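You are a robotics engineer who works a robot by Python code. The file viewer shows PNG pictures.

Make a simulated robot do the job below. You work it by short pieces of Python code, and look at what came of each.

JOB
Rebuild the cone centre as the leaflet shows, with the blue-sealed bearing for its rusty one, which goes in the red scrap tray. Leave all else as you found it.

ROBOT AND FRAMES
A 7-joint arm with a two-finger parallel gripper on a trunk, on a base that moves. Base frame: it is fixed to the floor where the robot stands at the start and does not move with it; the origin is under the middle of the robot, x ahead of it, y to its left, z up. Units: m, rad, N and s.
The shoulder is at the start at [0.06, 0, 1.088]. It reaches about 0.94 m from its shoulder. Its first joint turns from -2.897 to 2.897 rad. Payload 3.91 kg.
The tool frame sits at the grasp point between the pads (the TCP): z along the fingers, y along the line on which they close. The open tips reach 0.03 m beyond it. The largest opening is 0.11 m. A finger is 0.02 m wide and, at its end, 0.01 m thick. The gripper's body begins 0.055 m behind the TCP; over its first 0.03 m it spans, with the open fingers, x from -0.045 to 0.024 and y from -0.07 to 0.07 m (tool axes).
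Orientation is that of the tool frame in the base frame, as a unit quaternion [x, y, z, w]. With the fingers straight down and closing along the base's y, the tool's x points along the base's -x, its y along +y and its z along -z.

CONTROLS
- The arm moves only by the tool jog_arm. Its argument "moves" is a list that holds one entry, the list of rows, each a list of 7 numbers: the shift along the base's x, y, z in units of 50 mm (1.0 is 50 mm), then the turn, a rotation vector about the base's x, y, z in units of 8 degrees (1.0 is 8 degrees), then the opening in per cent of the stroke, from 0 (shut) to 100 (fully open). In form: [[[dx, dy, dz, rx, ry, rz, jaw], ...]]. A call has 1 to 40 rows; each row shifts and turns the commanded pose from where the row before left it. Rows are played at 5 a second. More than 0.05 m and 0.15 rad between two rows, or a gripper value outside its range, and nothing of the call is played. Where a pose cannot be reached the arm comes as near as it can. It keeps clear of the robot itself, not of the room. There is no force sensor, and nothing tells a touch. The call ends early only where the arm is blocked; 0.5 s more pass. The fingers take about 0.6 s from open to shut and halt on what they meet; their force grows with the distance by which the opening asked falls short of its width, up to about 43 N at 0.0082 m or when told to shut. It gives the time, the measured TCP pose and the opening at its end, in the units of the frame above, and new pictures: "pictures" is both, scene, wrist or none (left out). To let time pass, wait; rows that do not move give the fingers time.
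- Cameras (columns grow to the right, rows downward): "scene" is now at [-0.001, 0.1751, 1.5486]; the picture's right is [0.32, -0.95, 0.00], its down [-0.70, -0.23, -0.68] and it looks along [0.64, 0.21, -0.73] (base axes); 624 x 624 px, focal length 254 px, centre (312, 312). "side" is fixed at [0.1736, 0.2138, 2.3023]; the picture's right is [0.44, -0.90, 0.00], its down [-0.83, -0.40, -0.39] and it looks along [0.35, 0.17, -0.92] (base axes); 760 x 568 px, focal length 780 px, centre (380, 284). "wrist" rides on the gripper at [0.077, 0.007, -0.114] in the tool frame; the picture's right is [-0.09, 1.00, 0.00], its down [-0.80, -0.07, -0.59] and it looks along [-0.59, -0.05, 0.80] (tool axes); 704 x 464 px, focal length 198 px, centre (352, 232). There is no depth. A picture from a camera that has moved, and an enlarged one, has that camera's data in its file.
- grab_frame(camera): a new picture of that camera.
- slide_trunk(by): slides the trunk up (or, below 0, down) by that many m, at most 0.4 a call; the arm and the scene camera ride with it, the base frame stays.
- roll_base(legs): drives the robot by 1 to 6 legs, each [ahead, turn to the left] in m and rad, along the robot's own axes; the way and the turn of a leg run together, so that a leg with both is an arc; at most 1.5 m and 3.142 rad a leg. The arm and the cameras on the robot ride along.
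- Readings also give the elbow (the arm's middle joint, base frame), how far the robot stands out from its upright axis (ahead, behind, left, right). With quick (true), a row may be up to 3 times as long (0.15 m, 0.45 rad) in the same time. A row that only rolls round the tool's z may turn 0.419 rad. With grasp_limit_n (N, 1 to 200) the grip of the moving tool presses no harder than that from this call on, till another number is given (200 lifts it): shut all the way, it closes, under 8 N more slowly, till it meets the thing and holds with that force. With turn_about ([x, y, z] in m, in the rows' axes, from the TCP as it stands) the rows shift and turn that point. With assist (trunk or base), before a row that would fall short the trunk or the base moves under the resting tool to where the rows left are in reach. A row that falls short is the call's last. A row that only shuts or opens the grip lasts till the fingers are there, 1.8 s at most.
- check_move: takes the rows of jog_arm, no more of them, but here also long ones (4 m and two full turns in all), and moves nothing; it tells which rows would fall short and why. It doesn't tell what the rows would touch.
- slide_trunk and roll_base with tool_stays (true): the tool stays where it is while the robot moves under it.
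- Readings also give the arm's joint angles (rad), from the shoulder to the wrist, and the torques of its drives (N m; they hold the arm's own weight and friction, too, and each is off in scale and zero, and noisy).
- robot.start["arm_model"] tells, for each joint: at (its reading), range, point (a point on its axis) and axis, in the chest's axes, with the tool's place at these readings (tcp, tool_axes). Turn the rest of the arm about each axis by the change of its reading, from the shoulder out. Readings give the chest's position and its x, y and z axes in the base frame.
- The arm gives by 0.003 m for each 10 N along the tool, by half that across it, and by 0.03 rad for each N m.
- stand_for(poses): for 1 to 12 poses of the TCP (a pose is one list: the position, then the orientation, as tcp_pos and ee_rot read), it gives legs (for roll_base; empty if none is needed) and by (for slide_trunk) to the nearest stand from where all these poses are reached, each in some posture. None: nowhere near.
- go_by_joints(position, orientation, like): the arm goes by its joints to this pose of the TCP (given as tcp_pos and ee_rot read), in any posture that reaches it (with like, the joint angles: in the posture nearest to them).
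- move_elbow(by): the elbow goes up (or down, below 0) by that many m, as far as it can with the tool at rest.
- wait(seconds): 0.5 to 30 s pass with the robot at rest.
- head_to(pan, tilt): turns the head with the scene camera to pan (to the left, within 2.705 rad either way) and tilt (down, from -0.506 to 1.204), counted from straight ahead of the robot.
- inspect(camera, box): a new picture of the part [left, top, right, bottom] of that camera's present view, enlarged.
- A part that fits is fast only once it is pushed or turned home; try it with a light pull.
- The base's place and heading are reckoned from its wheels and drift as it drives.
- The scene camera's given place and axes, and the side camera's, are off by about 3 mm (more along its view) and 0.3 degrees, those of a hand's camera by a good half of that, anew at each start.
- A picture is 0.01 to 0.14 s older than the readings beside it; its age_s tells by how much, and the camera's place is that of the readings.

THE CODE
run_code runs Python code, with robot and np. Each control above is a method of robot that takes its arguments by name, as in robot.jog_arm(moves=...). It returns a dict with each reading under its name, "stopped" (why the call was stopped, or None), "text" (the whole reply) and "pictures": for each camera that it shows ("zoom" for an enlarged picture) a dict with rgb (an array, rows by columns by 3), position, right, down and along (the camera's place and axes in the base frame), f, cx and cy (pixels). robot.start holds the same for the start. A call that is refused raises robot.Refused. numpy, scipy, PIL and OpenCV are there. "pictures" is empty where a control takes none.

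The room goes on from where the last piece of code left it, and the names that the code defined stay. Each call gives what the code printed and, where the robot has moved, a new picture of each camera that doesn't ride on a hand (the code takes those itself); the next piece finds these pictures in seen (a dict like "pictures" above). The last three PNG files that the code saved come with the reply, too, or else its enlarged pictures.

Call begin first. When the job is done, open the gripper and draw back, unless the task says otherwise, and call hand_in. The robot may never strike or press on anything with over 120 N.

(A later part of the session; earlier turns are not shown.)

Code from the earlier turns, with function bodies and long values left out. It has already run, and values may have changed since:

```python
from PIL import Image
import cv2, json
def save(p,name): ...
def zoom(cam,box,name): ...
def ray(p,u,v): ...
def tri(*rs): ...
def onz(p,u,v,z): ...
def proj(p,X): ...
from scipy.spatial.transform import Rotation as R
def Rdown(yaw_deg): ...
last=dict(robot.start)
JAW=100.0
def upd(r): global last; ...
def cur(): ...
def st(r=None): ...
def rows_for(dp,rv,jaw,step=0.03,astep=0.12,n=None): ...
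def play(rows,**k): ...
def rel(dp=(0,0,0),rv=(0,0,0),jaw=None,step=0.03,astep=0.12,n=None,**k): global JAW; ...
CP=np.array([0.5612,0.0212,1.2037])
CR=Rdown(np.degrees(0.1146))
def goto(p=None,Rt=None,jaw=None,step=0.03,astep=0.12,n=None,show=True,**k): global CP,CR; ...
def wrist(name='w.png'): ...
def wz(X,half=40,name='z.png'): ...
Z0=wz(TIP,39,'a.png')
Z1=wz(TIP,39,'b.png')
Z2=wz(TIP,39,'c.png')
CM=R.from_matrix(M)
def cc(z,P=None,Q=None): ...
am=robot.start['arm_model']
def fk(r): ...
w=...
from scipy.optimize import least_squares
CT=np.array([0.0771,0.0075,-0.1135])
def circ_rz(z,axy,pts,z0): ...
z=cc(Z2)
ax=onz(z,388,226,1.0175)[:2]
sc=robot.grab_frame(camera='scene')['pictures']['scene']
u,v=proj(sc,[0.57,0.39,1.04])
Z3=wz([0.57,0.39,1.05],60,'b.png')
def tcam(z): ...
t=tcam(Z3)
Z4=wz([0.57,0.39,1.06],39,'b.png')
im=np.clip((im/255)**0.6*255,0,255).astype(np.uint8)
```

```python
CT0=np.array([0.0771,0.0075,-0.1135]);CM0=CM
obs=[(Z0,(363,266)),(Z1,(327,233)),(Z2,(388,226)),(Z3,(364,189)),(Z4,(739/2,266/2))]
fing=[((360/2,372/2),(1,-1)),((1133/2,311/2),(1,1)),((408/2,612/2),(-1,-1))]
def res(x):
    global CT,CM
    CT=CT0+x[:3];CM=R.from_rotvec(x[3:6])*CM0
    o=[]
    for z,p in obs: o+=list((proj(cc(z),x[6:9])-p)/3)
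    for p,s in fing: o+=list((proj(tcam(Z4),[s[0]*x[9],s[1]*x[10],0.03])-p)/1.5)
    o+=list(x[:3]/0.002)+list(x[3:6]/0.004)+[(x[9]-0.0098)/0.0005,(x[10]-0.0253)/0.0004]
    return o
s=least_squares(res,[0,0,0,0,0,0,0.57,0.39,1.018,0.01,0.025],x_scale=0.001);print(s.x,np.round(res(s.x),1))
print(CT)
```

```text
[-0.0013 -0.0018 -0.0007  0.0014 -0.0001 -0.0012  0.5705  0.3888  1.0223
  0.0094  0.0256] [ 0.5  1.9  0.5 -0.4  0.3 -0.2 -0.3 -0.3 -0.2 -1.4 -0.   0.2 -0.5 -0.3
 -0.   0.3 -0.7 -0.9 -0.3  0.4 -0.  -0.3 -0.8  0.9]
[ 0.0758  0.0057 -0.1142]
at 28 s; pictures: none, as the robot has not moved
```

```python
def sz(X,half=52,name='s.png',cam='scene'):
    p=robot.grab_frame(camera=cam)['pictures'][cam]
    u,v=proj(p,X); hw=half*p['rgb'].shape[1]/p['rgb'].shape[0]
    return zoom(cam,[int(u-hw),int(v-half),int(u+hw),int(v+half)],name)
def big(z,name,g=0.7,s=2):
    im=z['rgb'].astype(float);im=np.clip((im/255)**g*255,0,255).astype(np.uint8)
    Image.fromarray(im).resize((im.shape[1]*s,im.shape[0]*s),Image.LANCZOS).save(name)
AX=np.array([0.5705,0.389])
goto([*AX,1.07],-90,jaw=48)
goto([*AX,1.052]);st()
Z5=wz([*AX,1.02],39,'a.png');big(Z5,'a.png')
goto(None,0,show=False);goto(None,90);st()
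Z6=wz([*AX,1.02],39,'b.png');big(Z6,'b.png')
goto(None,0);st()
Z7=wz([*AX,1.02],39,'c.png');big(Z7,'c.png')
```

```text
cmd [0.5705 0.389  1.07  ] err mm [-0.4  0.2 -0.2] rot err deg [ 0.08 -0.24 -0.24] open 0.0532 j7 2.073 t 30.9
cmd [0.5705 0.389  1.052 ] err mm [-1.6  1.2 -1.8] rot err deg [-0.08 -0.24 -0.  ] open 0.0532 j7 2.072 t 31.6
t 31.6 p [0.5689 0.3902 1.0502] eul [  0.24  -0.08 -90.  ] open 0.0532 q [-0.394, 0.312, -0.009, 1.906, 0.002, 0.922, 2.072] tau [-0.25, -15.05, 0.64, -5.88, 0.12, -0.06, 0.15] chest [0.1109, 0.1639, 1.0883]
cmd [0.5705 0.389  1.052 ] err mm [ 0.6  0.3 -0.5] rot err deg [0.   0.16 0.16] open 0.0532 j7 -0.853 t 38.0
t 38.0 p [0.5711 0.3893 1.0515] eul [ 0.16 -0.   90.16] open 0.0532 q [0.096, 0.368, 0.585, 1.897, -0.246, 0.949, -0.853] tau [-0.84, -13.94, 2.8, -5.7, 0.03, -0.03, 0.19] chest [0.111, 0.1636, 1.0872]
cmd [0.5705 0.389  1.052 ] err mm [ 0.3  0.2 -0.7] rot err deg [0.11 0.11 0.  ] open 0.0532 j7 0.59 t 41.2
t 41.2 p [0.5708 0.3892 1.0513] eul [0.11 0.11 0.  ] open 0.0532 q [-0.162, 0.326, 0.264, 1.899, -0.103, 0.929, 0.59] tau [-0.14, -15.11, 1.61, -5.67, 0.15, -0.18, 0.2] chest [0.1109, 0.1635, 1.0872]
at 41 s; pictures: scene, side, a.png, b.png, c.png
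```

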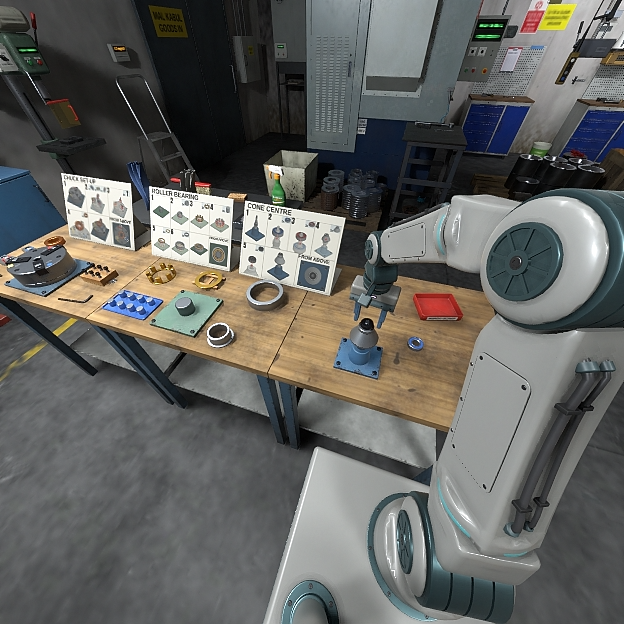

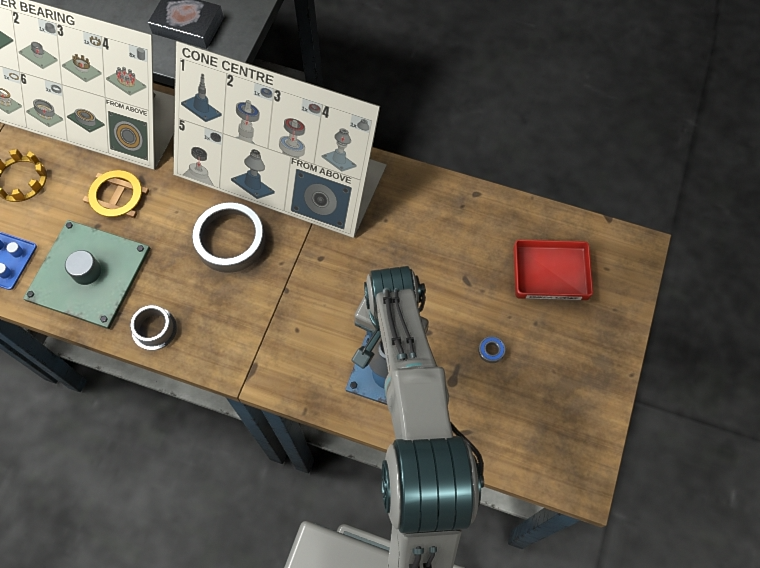

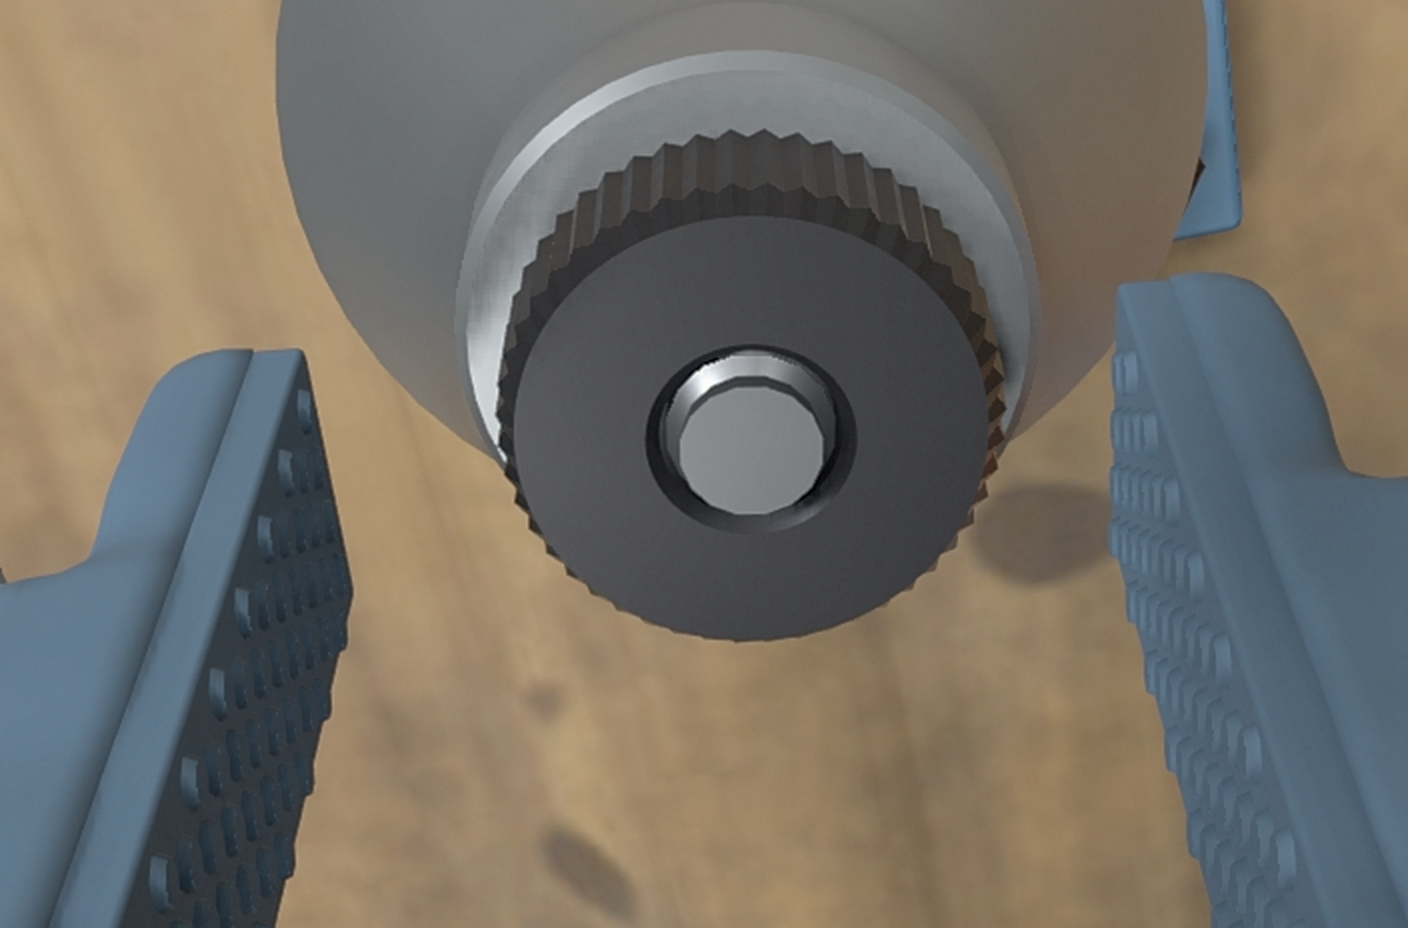

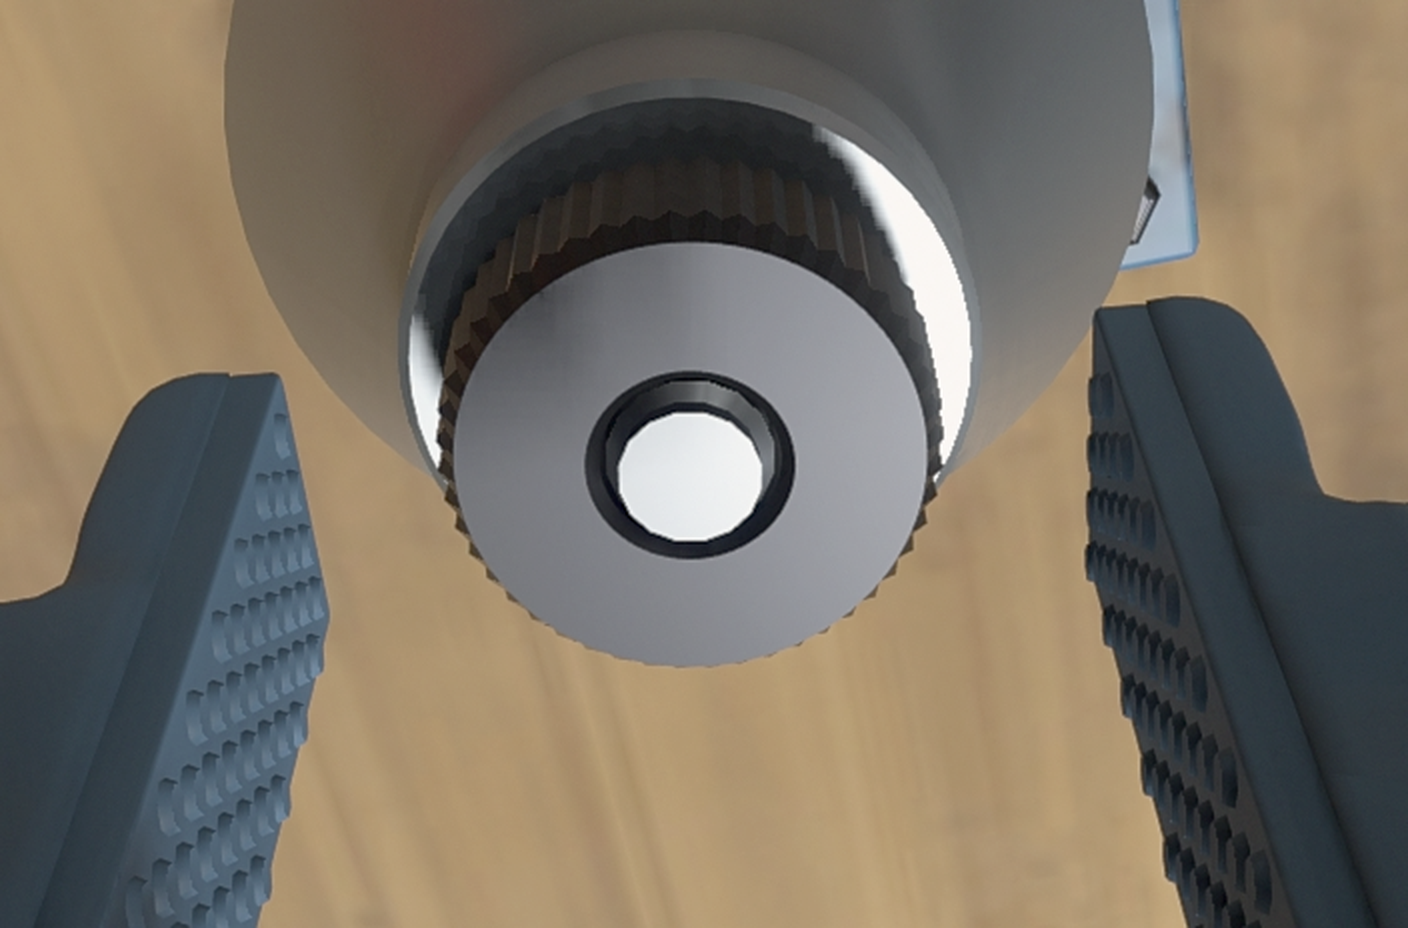

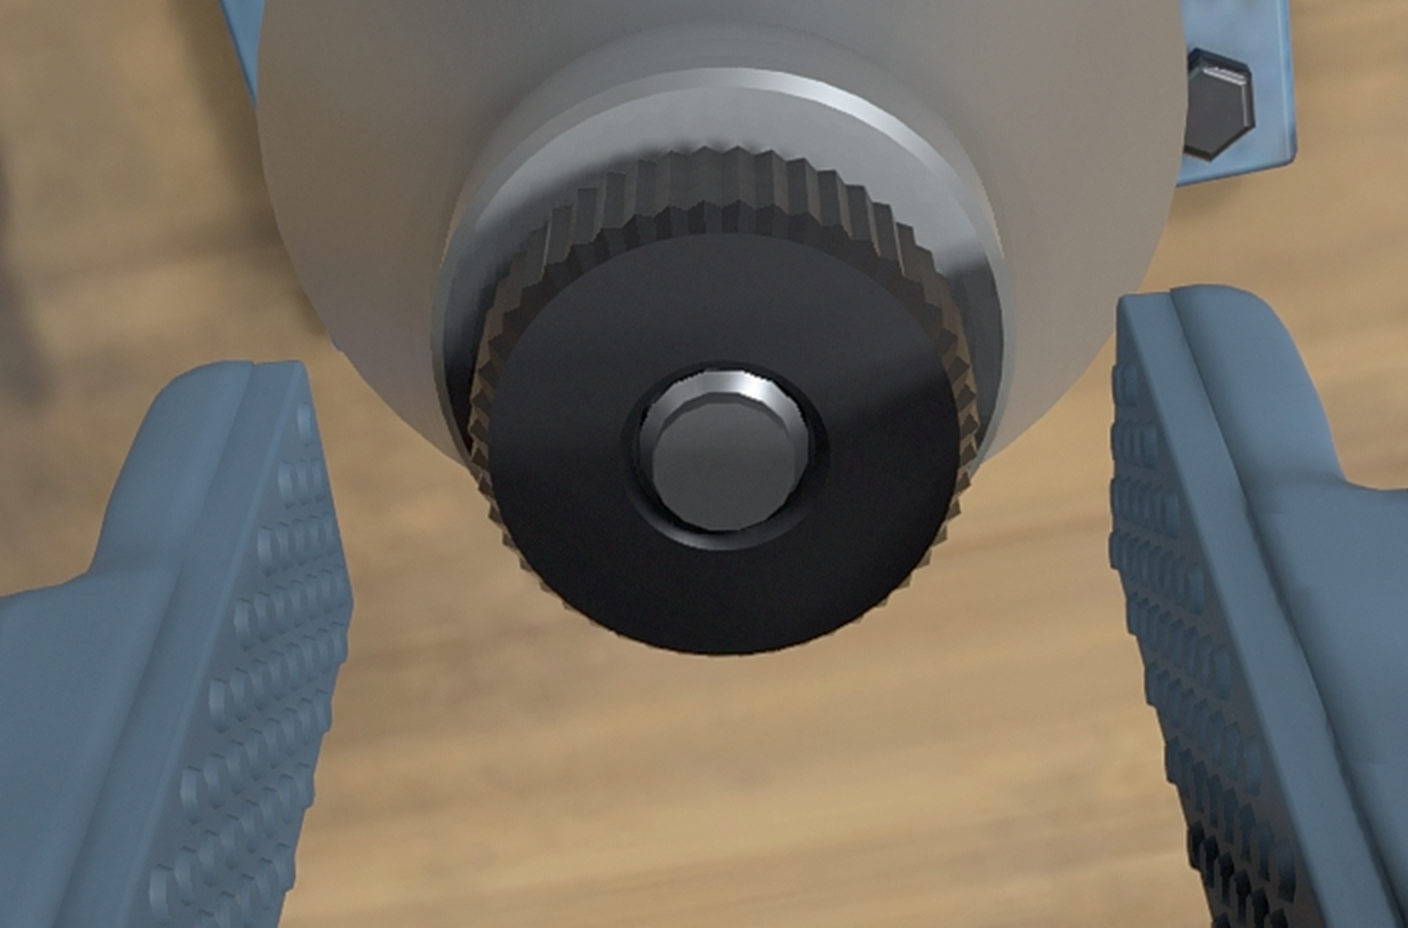

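```python
obs2=[(Z5,(751/2,450/2)),(Z6,(690/2,476/2)),(Z7,(724/2,466/2))]
print(tri(*[ray(cc(z),*p) for z,p in obs2]))
for z,p in obs2: print(onz(cc(z),*p,1.0215),onz(tcam(z),*p,0.0305))
z=cc(Z5);ax=onz(z,751/2,450/2,1.0215)[:2]
H=lambda L:[(u/2,v/2) for u,v in L]
print('nut top flat',circ_rz(z,ax,H([(514,440),(986,430),(750,216),(750,641)]),1.01))
print('nut knurl top',circ_rz(z,ax,H([(750,186),(499,420),(1004,400)]),1.01))
print('nut knurl bot',circ_rz(z,ax,H([(750,129),(503,360),(999,360)]),1.01))
print('neck top flat',circ_rz(z,ax,H([(748,70),(468,320),(1030,320)]),1.0))
print('neck top',circ_rz(z,ax,H([(748,50),(456,320),(1041,320)]),1.0))
print('neck bot',circ_rz(z,ax,H([(748,1),(465,250),(1030,250)]),1.0))
print('cone rim',circ_rz(z,ax,H([(277,70),(1207,60),(400,390),(1100,360)]),0.95))
```

```text
(array([0.5716, 0.3891, 1.0225]), [0.0012, 0.0007, 0.0005])
[0.5727 0.3881 1.0215] [-0.0009  0.0022  0.0305]
[0.5709 0.3899 1.0215] [-0.0009 -0.0004  0.0305]
[0.5716 0.3893 1.0215] [-0.0011  0.0003  0.0305]
nut top flat (array([0.0164, 1.0202]), np.float64(9.711828837020986e-05))
nut knurl top (array([0.0177, 1.0182]), np.float64(7.914969078753539e-05))
nut knurl bot (array([0.0181, 1.0092]), np.float64(0.0001856029528851423))
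neck top flat (array([0.0209, 1.0054]), np.float64(7.543217805334665e-05))
neck top (array([0.0219, 1.0041]), np.float64(6.272403634288021e-05))
neck bot (array([0.0221, 0.9943]), np.float64(0.00011543878738100657))
cone rim (array([0.0415, 0.9605]), np.float64(0.00013816252990729583))
at 41 s; pictures: none, as the robot has not moved
```

```python
AX=np.array([0.5714,0.3892])
def grip(j,**k):
    global JAW
    JAW=j
    r=play([[0,0,0,0,0,0,j]],**k); return r
goto([*AX,1.052],-60,jaw=48)
goto([*AX,1.039],step=0.005)
A0=wz([*AX,1.015],39,'a.png')
grip(0);st()
A1=wz([*AX,1.015],39,'b.png')
goto([*AX,1.0394],30,astep=0.08);st()
A2=wz([*AX,1.015],39,'c.png')
```

```text
cmd [0.5714 0.3892 1.052 ] err mm [ 0.1  0.6 -0.5] rot err deg [ 0.11  0.2  -0.26] open 0.0532 j7 1.573 t 43.4
cmd [0.5714 0.3892 1.039 ] err mm [ 0.6 -0.2 -0.6] rot err deg [ 0.11  0.2  -0.26] open 0.0532 j7 1.569 t 44.3
t 45.3 p [0.572  0.3891 1.0378] eul [ -0.21   0.14 -60.26] open 0.0349 q [-0.328, 0.34, 0.063, 1.911, -0.024, 0.895, 1.569] tau [-0.36, -14.86, 0.97, -5.57, 0.19, -0.21, 0.16] chest [0.1109, 0.1635, 1.0872]
cmd [0.5714 0.3892 1.0394] err mm [ 0.3  0.1 -0.8] rot err deg [-0.08 -0.14  0.02] open 0.0349 j7 0.131 t 49.7
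t 49.7 p [0.5717 0.3893 1.0386] eul [-0.14 -0.08 30.02] open 0.0349 q [-0.061, 0.36, 0.393, 1.911, -0.176, 0.906, 0.131] tau [0.47, -13.24, 1.47, -3.84, -0.14, 0.39, 0.19] chest [0.1111, 0.1637, 1.0867]
at 50 s; pictures: scene, side, a.png, b.png, c.png
```

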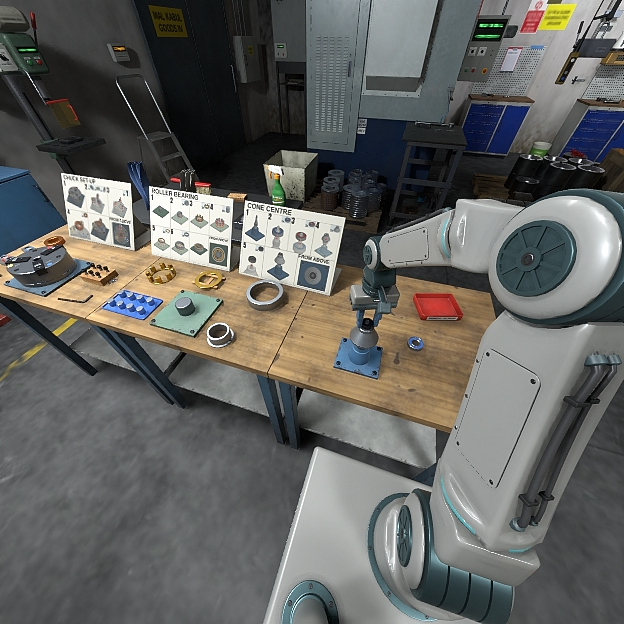

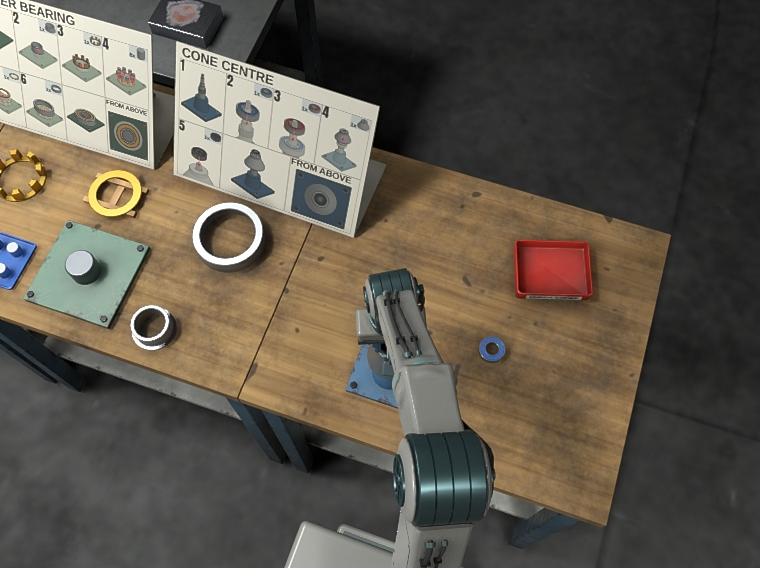

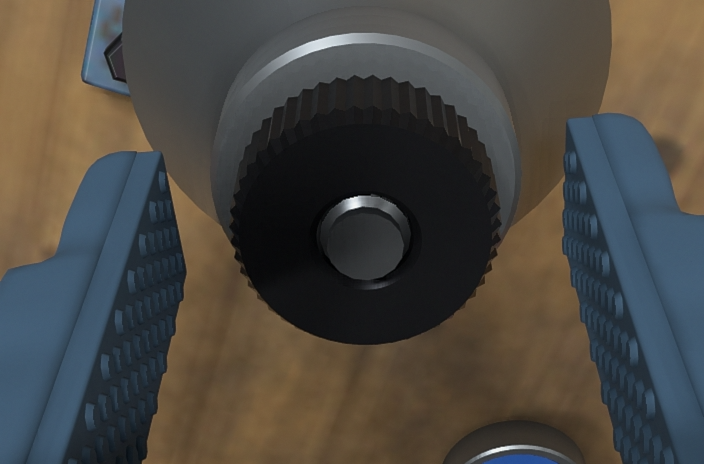

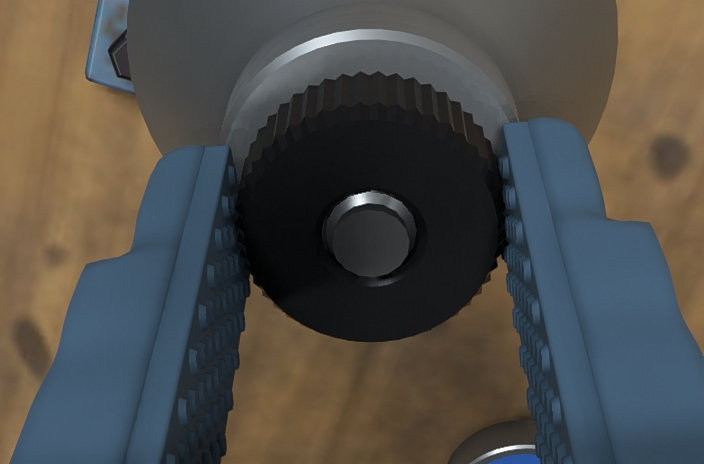

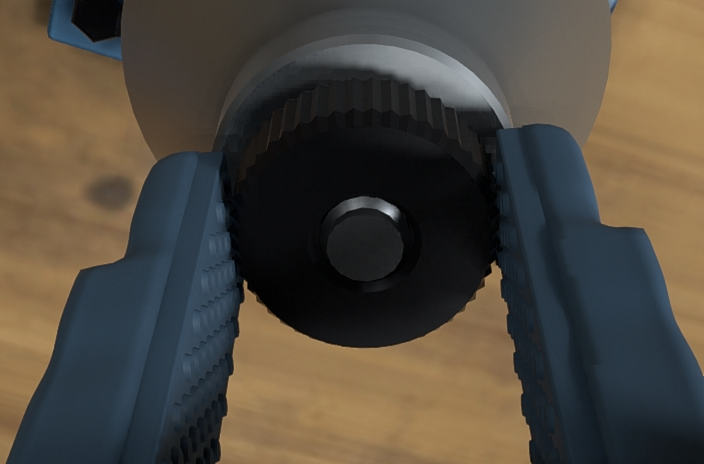

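```python
YAW=30.0
def turn(y1,dz=0.0,astep=0.12,jaw=None,show=True,**k):
    global YAW,CP,CR,JAW
    if jaw is not None: JAW=jaw
    r=play(rows_for([0,0,dz],[0,0,np.radians(y1-YAW)],JAW,astep=astep),**k)
    CP=CP+[0,0,dz];CR=Rdown(y1);YAW=y1
    if show:
        mp,mq=cur();print('yaw',y1,'cmd z %.4f'%CP[2],'err',np.round((mp-CP)*1000,1),'rot',np.round(np.degrees((mq*CR.inv()).as_rotvec()),2),'open',r['opening'],'j7',r['joint angles'][6],'tau',r['joint torques'])
    return r
turn(150,0.001)
A3=wz([*AX,1.015],39,'a.png');big(A3,'a.png',0.55)
grip(48)
turn(-60,0,astep=0.3)
A4=wz([*AX,1.015],39,'b.png');big(A4,'b.png',0.55);big(A0,'c.png',0.55)
```

```text
yaw 150 cmd z 1.0404 err [-0.6  0.2 -1. ] rot [ 0.25  0.05 -0.27] open 0.0349 j7 -1.745 tau [1.31, -14.03, 3.58, -6.09, -0.44, 0.14, 0.08]
yaw -60 cmd z 1.0404 err [ 0.9  0.  -0.1] rot [ 0.   0.  -0.1] open 0.0527 j7 1.571 tau [-0.74, -14.94, 0.91, -5.87, 0.0, -0.01, 0.15]
at 57 s; pictures: scene, side, a.png, b.png, c.png
```

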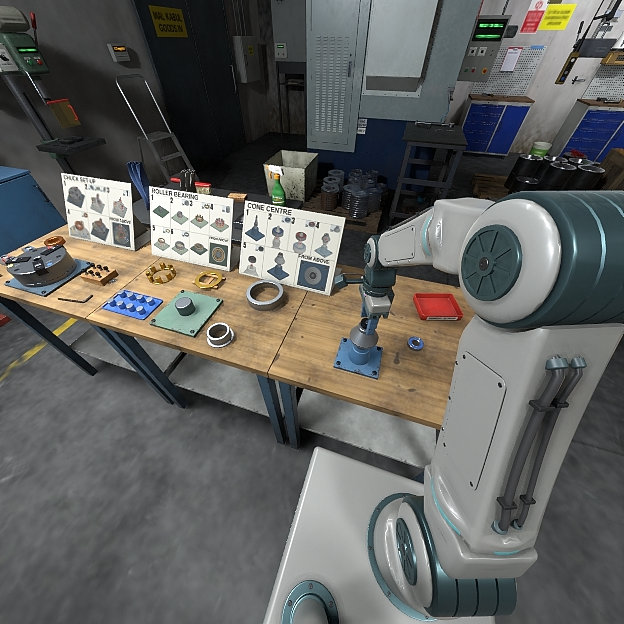

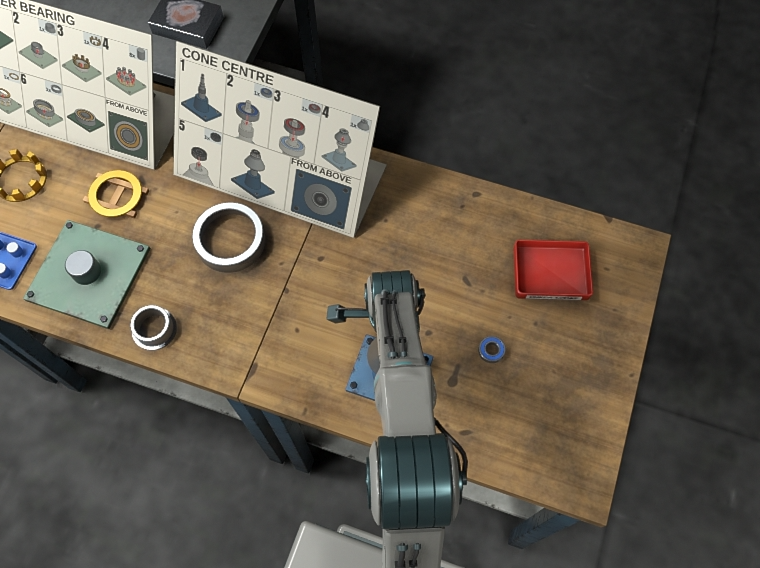

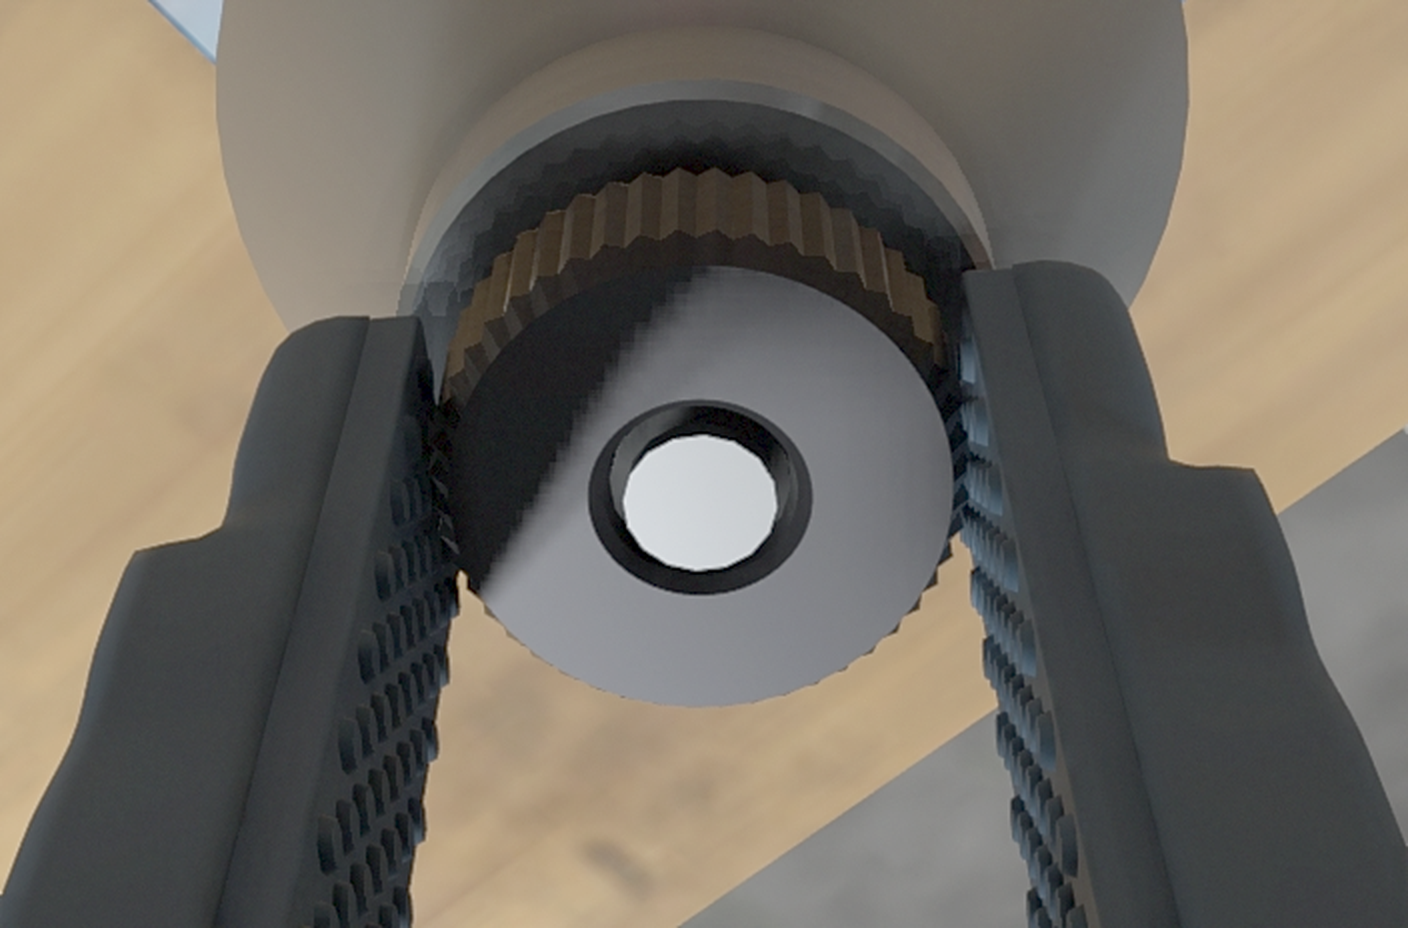

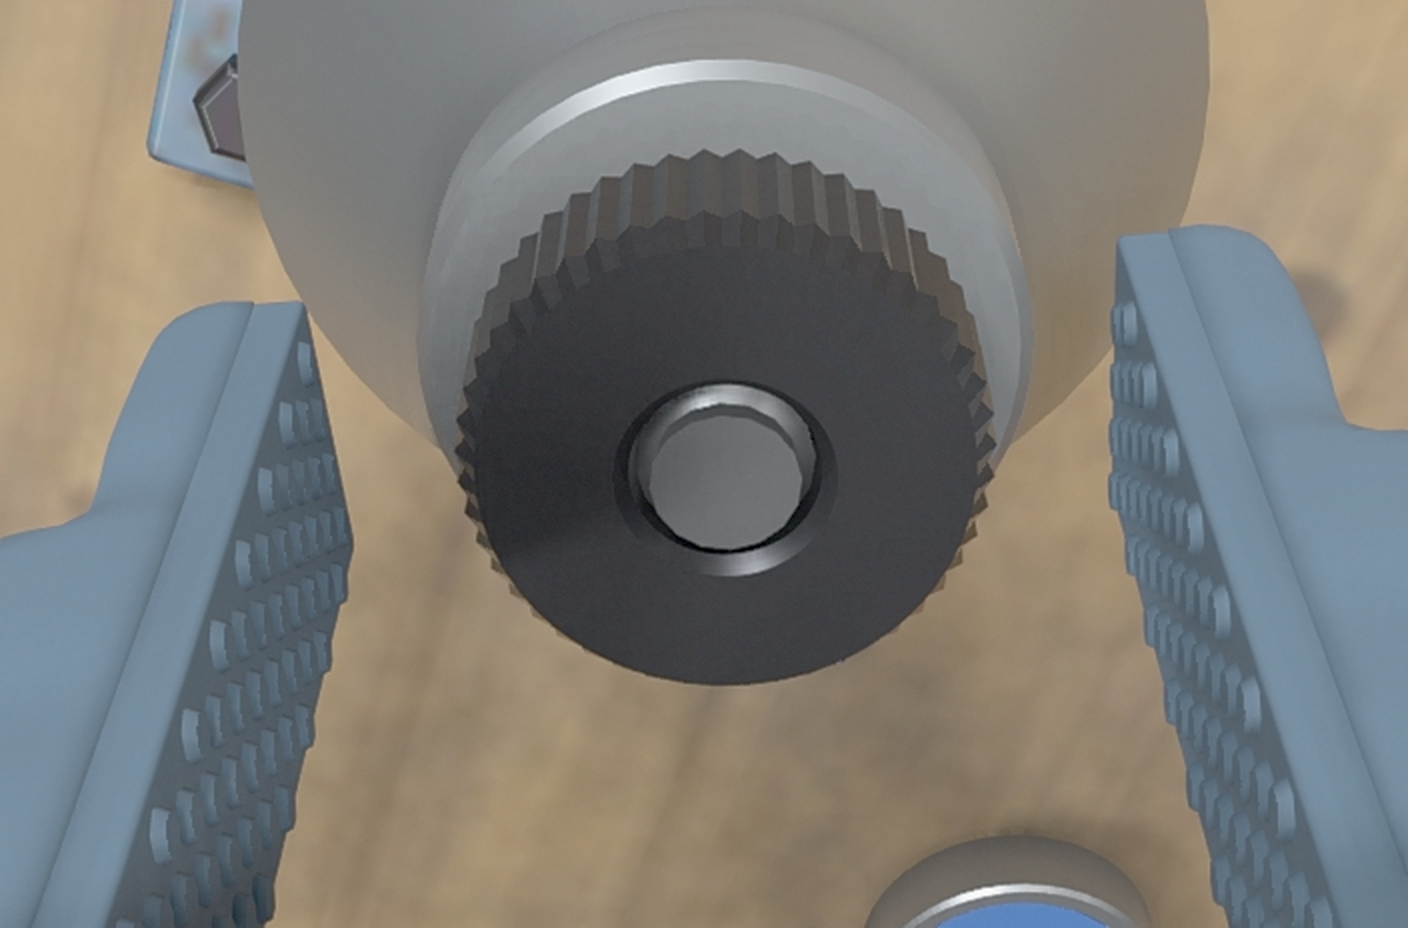

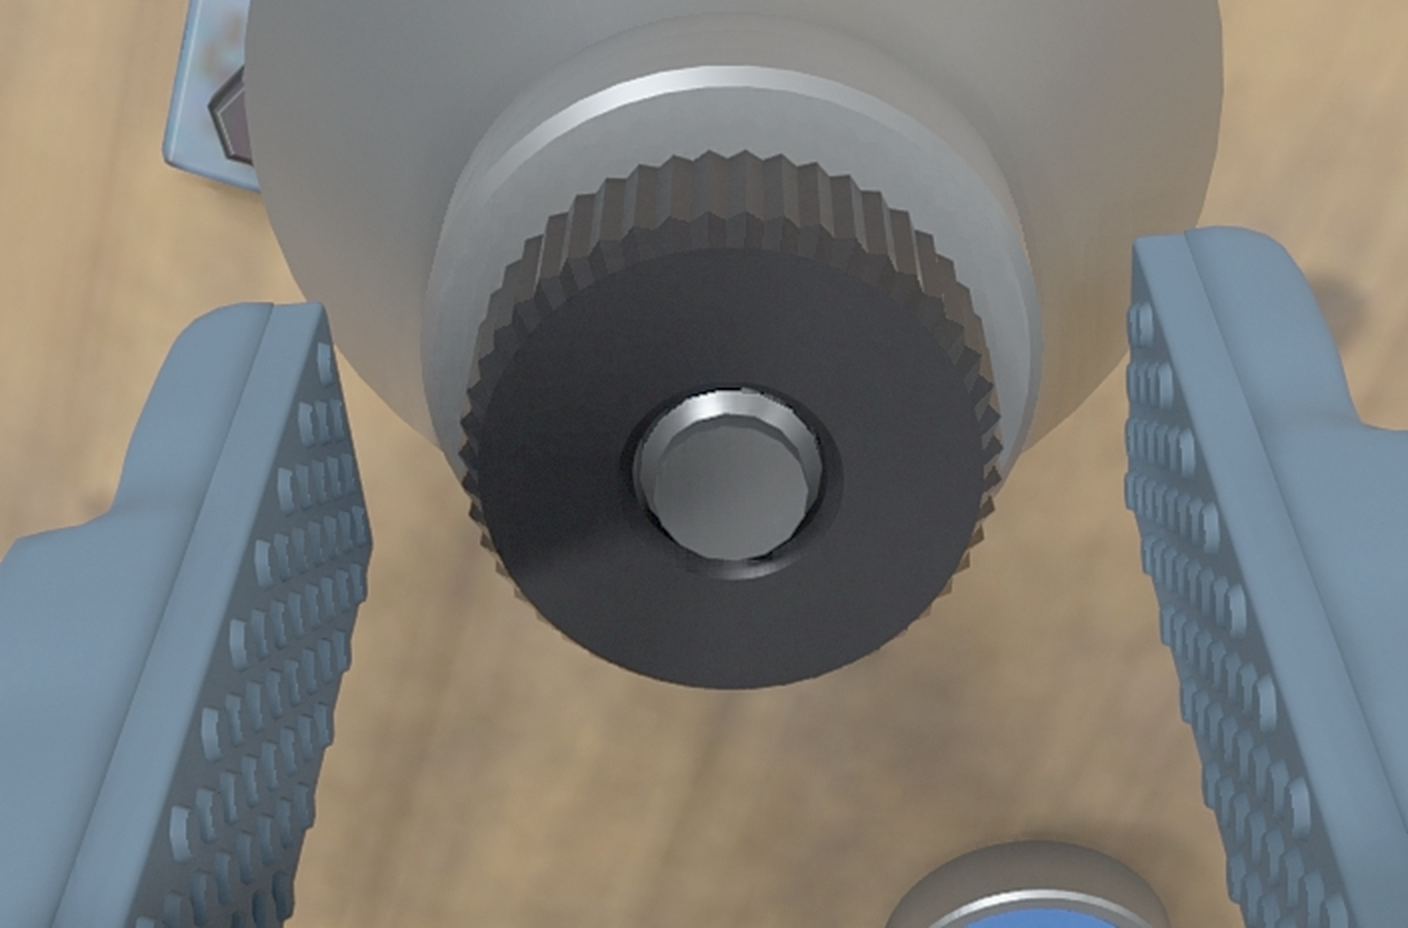

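```python
BOX=[296,178,414,256]
def wfix(name='z.png',box=None):
    z=zoom('wrist',box or BOX,name);z['CP']=CP.copy();z['CR']=CR;z['mp'],z['mq']=cur();return z
def shift(a,b,roi,m=25):
    x0,y0,x1,y1=roi
    A=cv2.cvtColor(a['rgb'].astype(np.uint8),cv2.COLOR_RGB2GRAY).astype(np.float32);B=cv2.cvtColor(b['rgb'].astype(np.uint8),cv2.COLOR_RGB2GRAY).astype(np.float32)
    X0=max(0,x0-m);Y0=max(0,y0-m)
    s=cv2.matchTemplate(B[Y0:y1+m,X0:x1+m],A[y0:y1,x0:x1],cv2.TM_CCOEFF_NORMED)
    _,mx,_,l=cv2.minMaxLoc(s);return (l[0]+X0-x0,l[1]+Y0-y0,round(mx,2))
print(proj(tcam(robot.grab_frame(camera='wrist')['pictures']['wrist']),[0,0,0.03]))
TOT=210
def stroke():
    global TOT
    turn(-90,0,astep=0.3,show=False)
    grip(0)
    turn(150,0.00115);TOT+=240
    a=wfix('a.png')
    goto(CP+[0,0,0.0025],show=False)
    b=wfix('b.png');print(' pull tau',last['joint torques'],'neck shift',shift(a,b,(270,28,440,70)),'nut shift',shift(a,b,(270,95,440,140)),TOT)
    goto(CP-[0,0,0.0025],show=False)
    return a,b
a,b=stroke()
```

```text
[353.2334 202.3231]
yaw 150 cmd z 1.0415 err [ 0.8  1.7 -0. ] rot [0.06 0.22 0.45] open 0.035 j7 -1.763 tau [0.86, -12.24, 2.8, -5.15, -0.5, 0.15, 0.15]
 pull tau [1.44, -15.58, 3.44, -5.62, -0.36, 0.09, 0.12] neck shift (0, 0, 0.98) nut shift (0, 0, 1.0) 450
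at 67 s; pictures: scene, side, a.png, b.png
```

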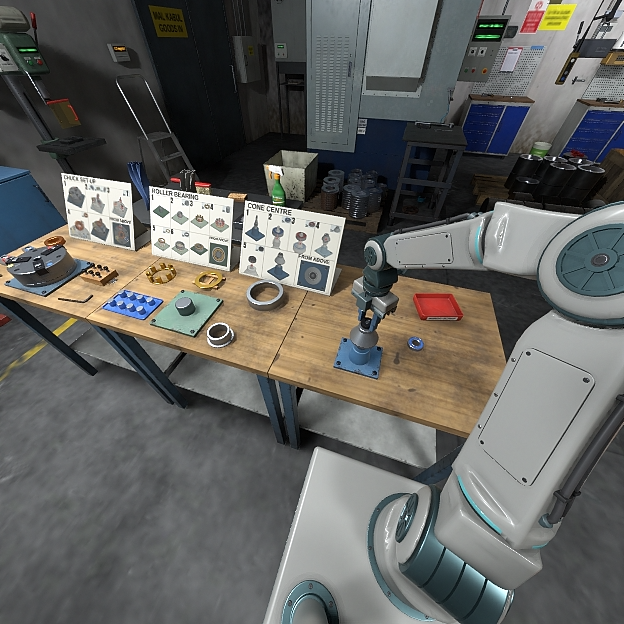

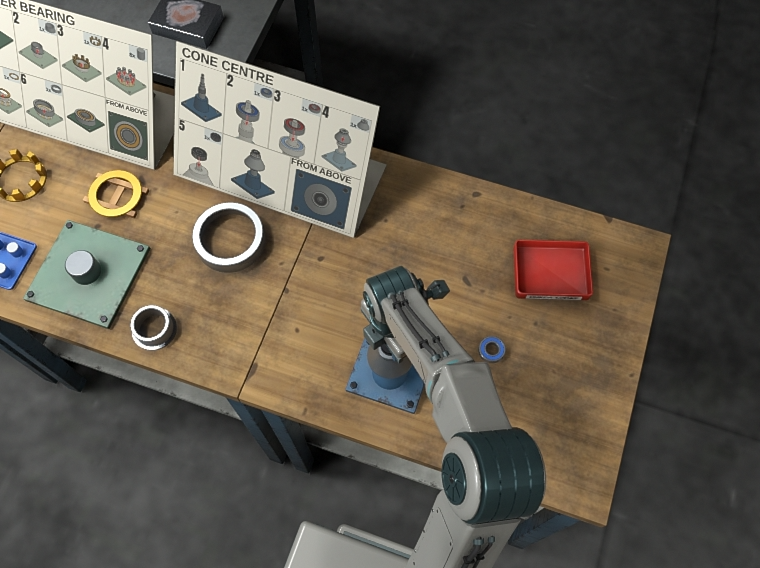

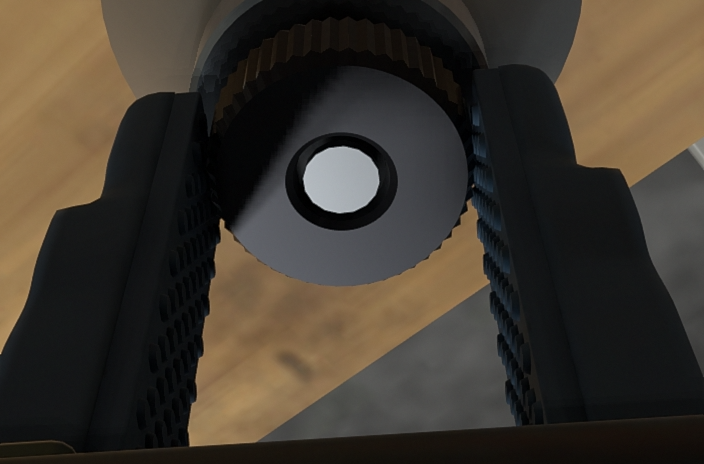

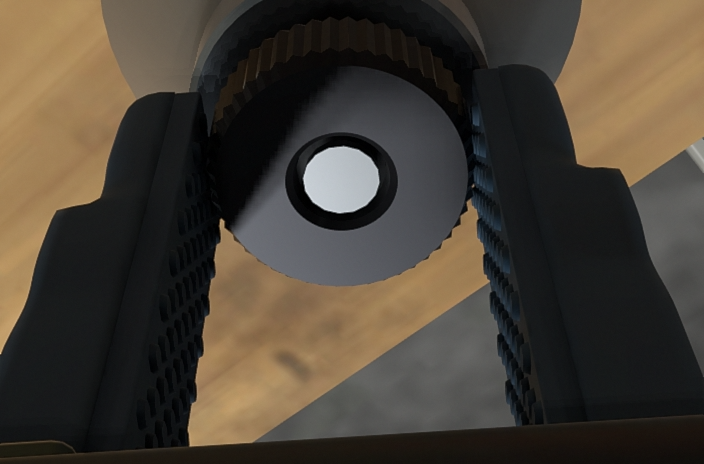

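```python
BOX=[294,154,412,232]
def stroke():
    global TOT
    grip(48)
    turn(-90,0,astep=0.3,show=False)
    grip(0)
    turn(150,0.00115);TOT+=240
    a=wfix('a.png')
    goto(CP+[0,0,0.0025],show=False)
    b=wfix('b.png');s=shift(a,b,(230,50,480,130));print(' pull tau',last['joint torques'],'neck shift',s,'nut shift',shift(a,b,(270,165,440,210)),TOT)
    free=abs(s[1])>=3
    if not free: goto(CP-[0,0,0.0025],show=False)
    return free
for i in range(3):
    if stroke(): print('FREE');break
```

```text
yaw 150 cmd z 1.0427 err [ 1.2  1.5 -2.2] rot [ 0.05 -0.25  0.34] open 0.035 j7 -1.763 tau [0.13, -12.83, 3.61, -4.84, -0.13, 0.03, 0.2]
 pull tau [-0.81, -14.68, 3.74, -5.36, 0.0, 0.01, 0.3] neck shift (0, 0, 0.98) nut shift (0, 0, 0.98) 690
yaw 150 cmd z 1.0438 err [ 0.2  0.7 -3. ] rot [-0.11  0.03  0.82] open 0.0349 j7 -1.77 tau [1.46, -12.25, 2.67, -4.77, -0.57, 0.1, 0.19]
 pull tau [1.48, -16.72, 3.14, -6.86, -0.42, 0.09, 0.05] neck shift (0, 0, 0.98) nut shift (0, 0, 0.98) 930
yaw 150 cmd z 1.0450 err [ 0.6  0.  -4.4] rot [-0.   -0.    0.57] open 0.0348 j7 -1.773 tau [1.32, -12.36, 2.43, -4.62, -0.58, 0.17, 0.17]
 pull tau [1.56, -15.42, 3.16, -5.99, -0.41, 0.14, 0.12] neck shift (0, 0, 0.98) nut shift (0, 0, 0.99) 1170
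at 106 s; pictures: scene, side, a.png, b.png
```

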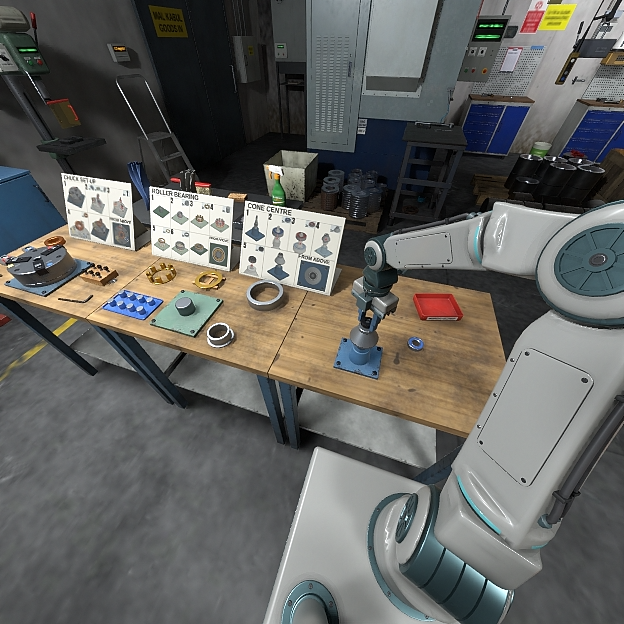

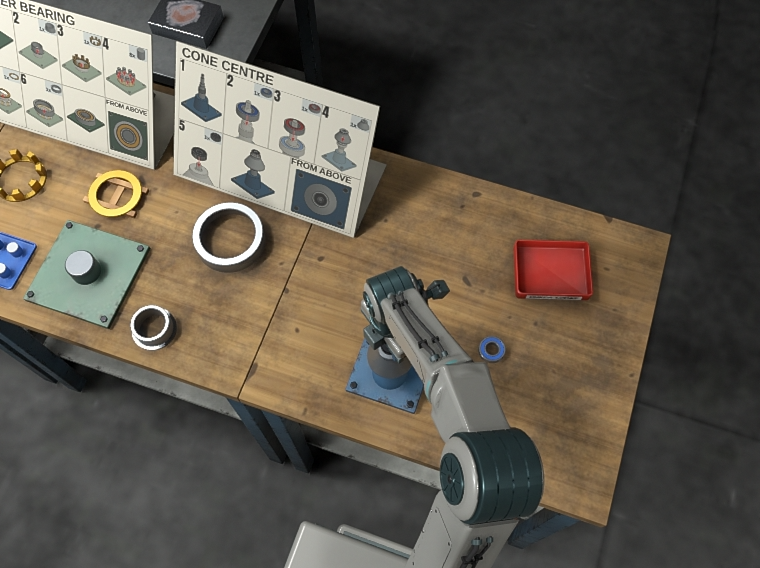

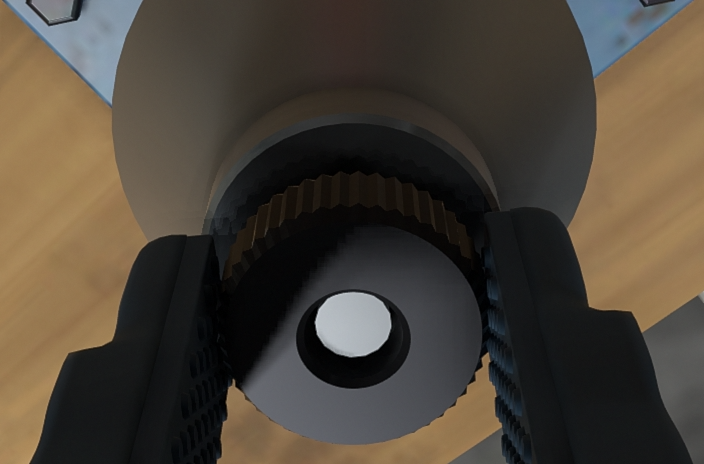

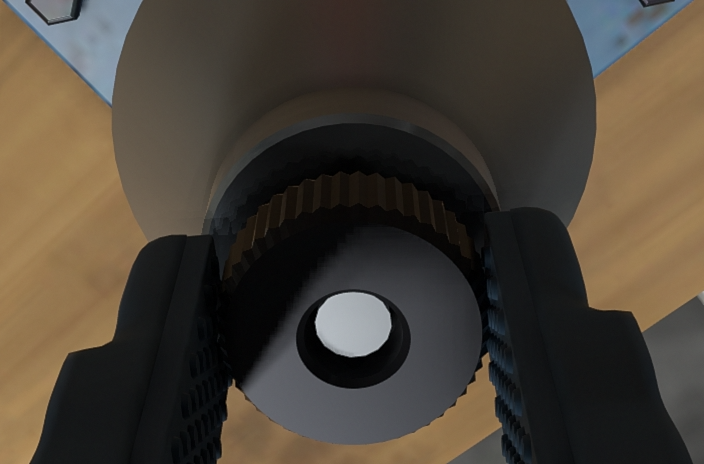

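```python
grip(48);st()
turn(0,0,astep=0.3);st()
a=wfix('a.png');big(a,'a.png',0.55)
goto(CP+[0,0,0.003]);goto(CP+[0,0,0.003]);goto(CP-[0,0,0.003]);goto(CP-[0,0,0.003])
b=wfix('b.png');print(shift(a,b,(230,50,480,130)))
sz([*AX,1.02],30,'b.png');
```

```text
t 106.9 p [0.5735 0.388  1.04  ] eul [  0.     0.   150.71] open 0.0531 q [0.283, 0.452, 0.834, 1.913, -0.405, 0.953, -1.775] tau [-0.78, -13.27, 3.58, -6.21, 0.03, -0.16, 0.22] chest [0.1101, 0.1641, 1.0879]
yaw 0 cmd z 1.0450 err [ 0.5  0.4 -3.1] rot [-0.34 -0.11  0.57] open 0.0531 j7 0.59 tau [-0.16, -14.16, 1.77, -5.89, 0.07, -0.08, 0.14]
t 109.0 p [0.5719 0.3896 1.0419] eul [-0.34 -0.11  0.57] open 0.0531 q [-0.176, 0.342, 0.251, 1.913, -0.112, 0.899, 0.59] tau [-0.16, -14.16, 1.77, -5.89, 0.07, -0.08, 0.14] chest [0.1101, 0.1642, 1.0879]
cmd [0.5714 0.3892 1.048 ] err mm [ 0.2  1.  -5.3] rot err deg [-0.23 -0.23  0.69] open 0.0531 j7 0.585 t 109.6
cmd [0.5714 0.3892 1.051 ] err mm [ 1.   1.8 -4.5] rot err deg [-0.11 -0.11  0.8 ] open 0.0531 j7 0.585 t 110.1
cmd [0.5714 0.3892 1.048 ] err mm [ 0.9  0.7 -3.6] rot err deg [-0.11 -0.23  0.8 ] open 0.0531 j7 0.583 t 110.5
cmd [0.5714 0.3892 1.045 ] err mm [ 1.   1.4 -3.9] rot err deg [-0.11 -0.11  0.8 ] open 0.0531 j7 0.585 t 111.0
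(2, -8, 1.0)
at 111 s; pictures: scene, side, a.png, b.png
```

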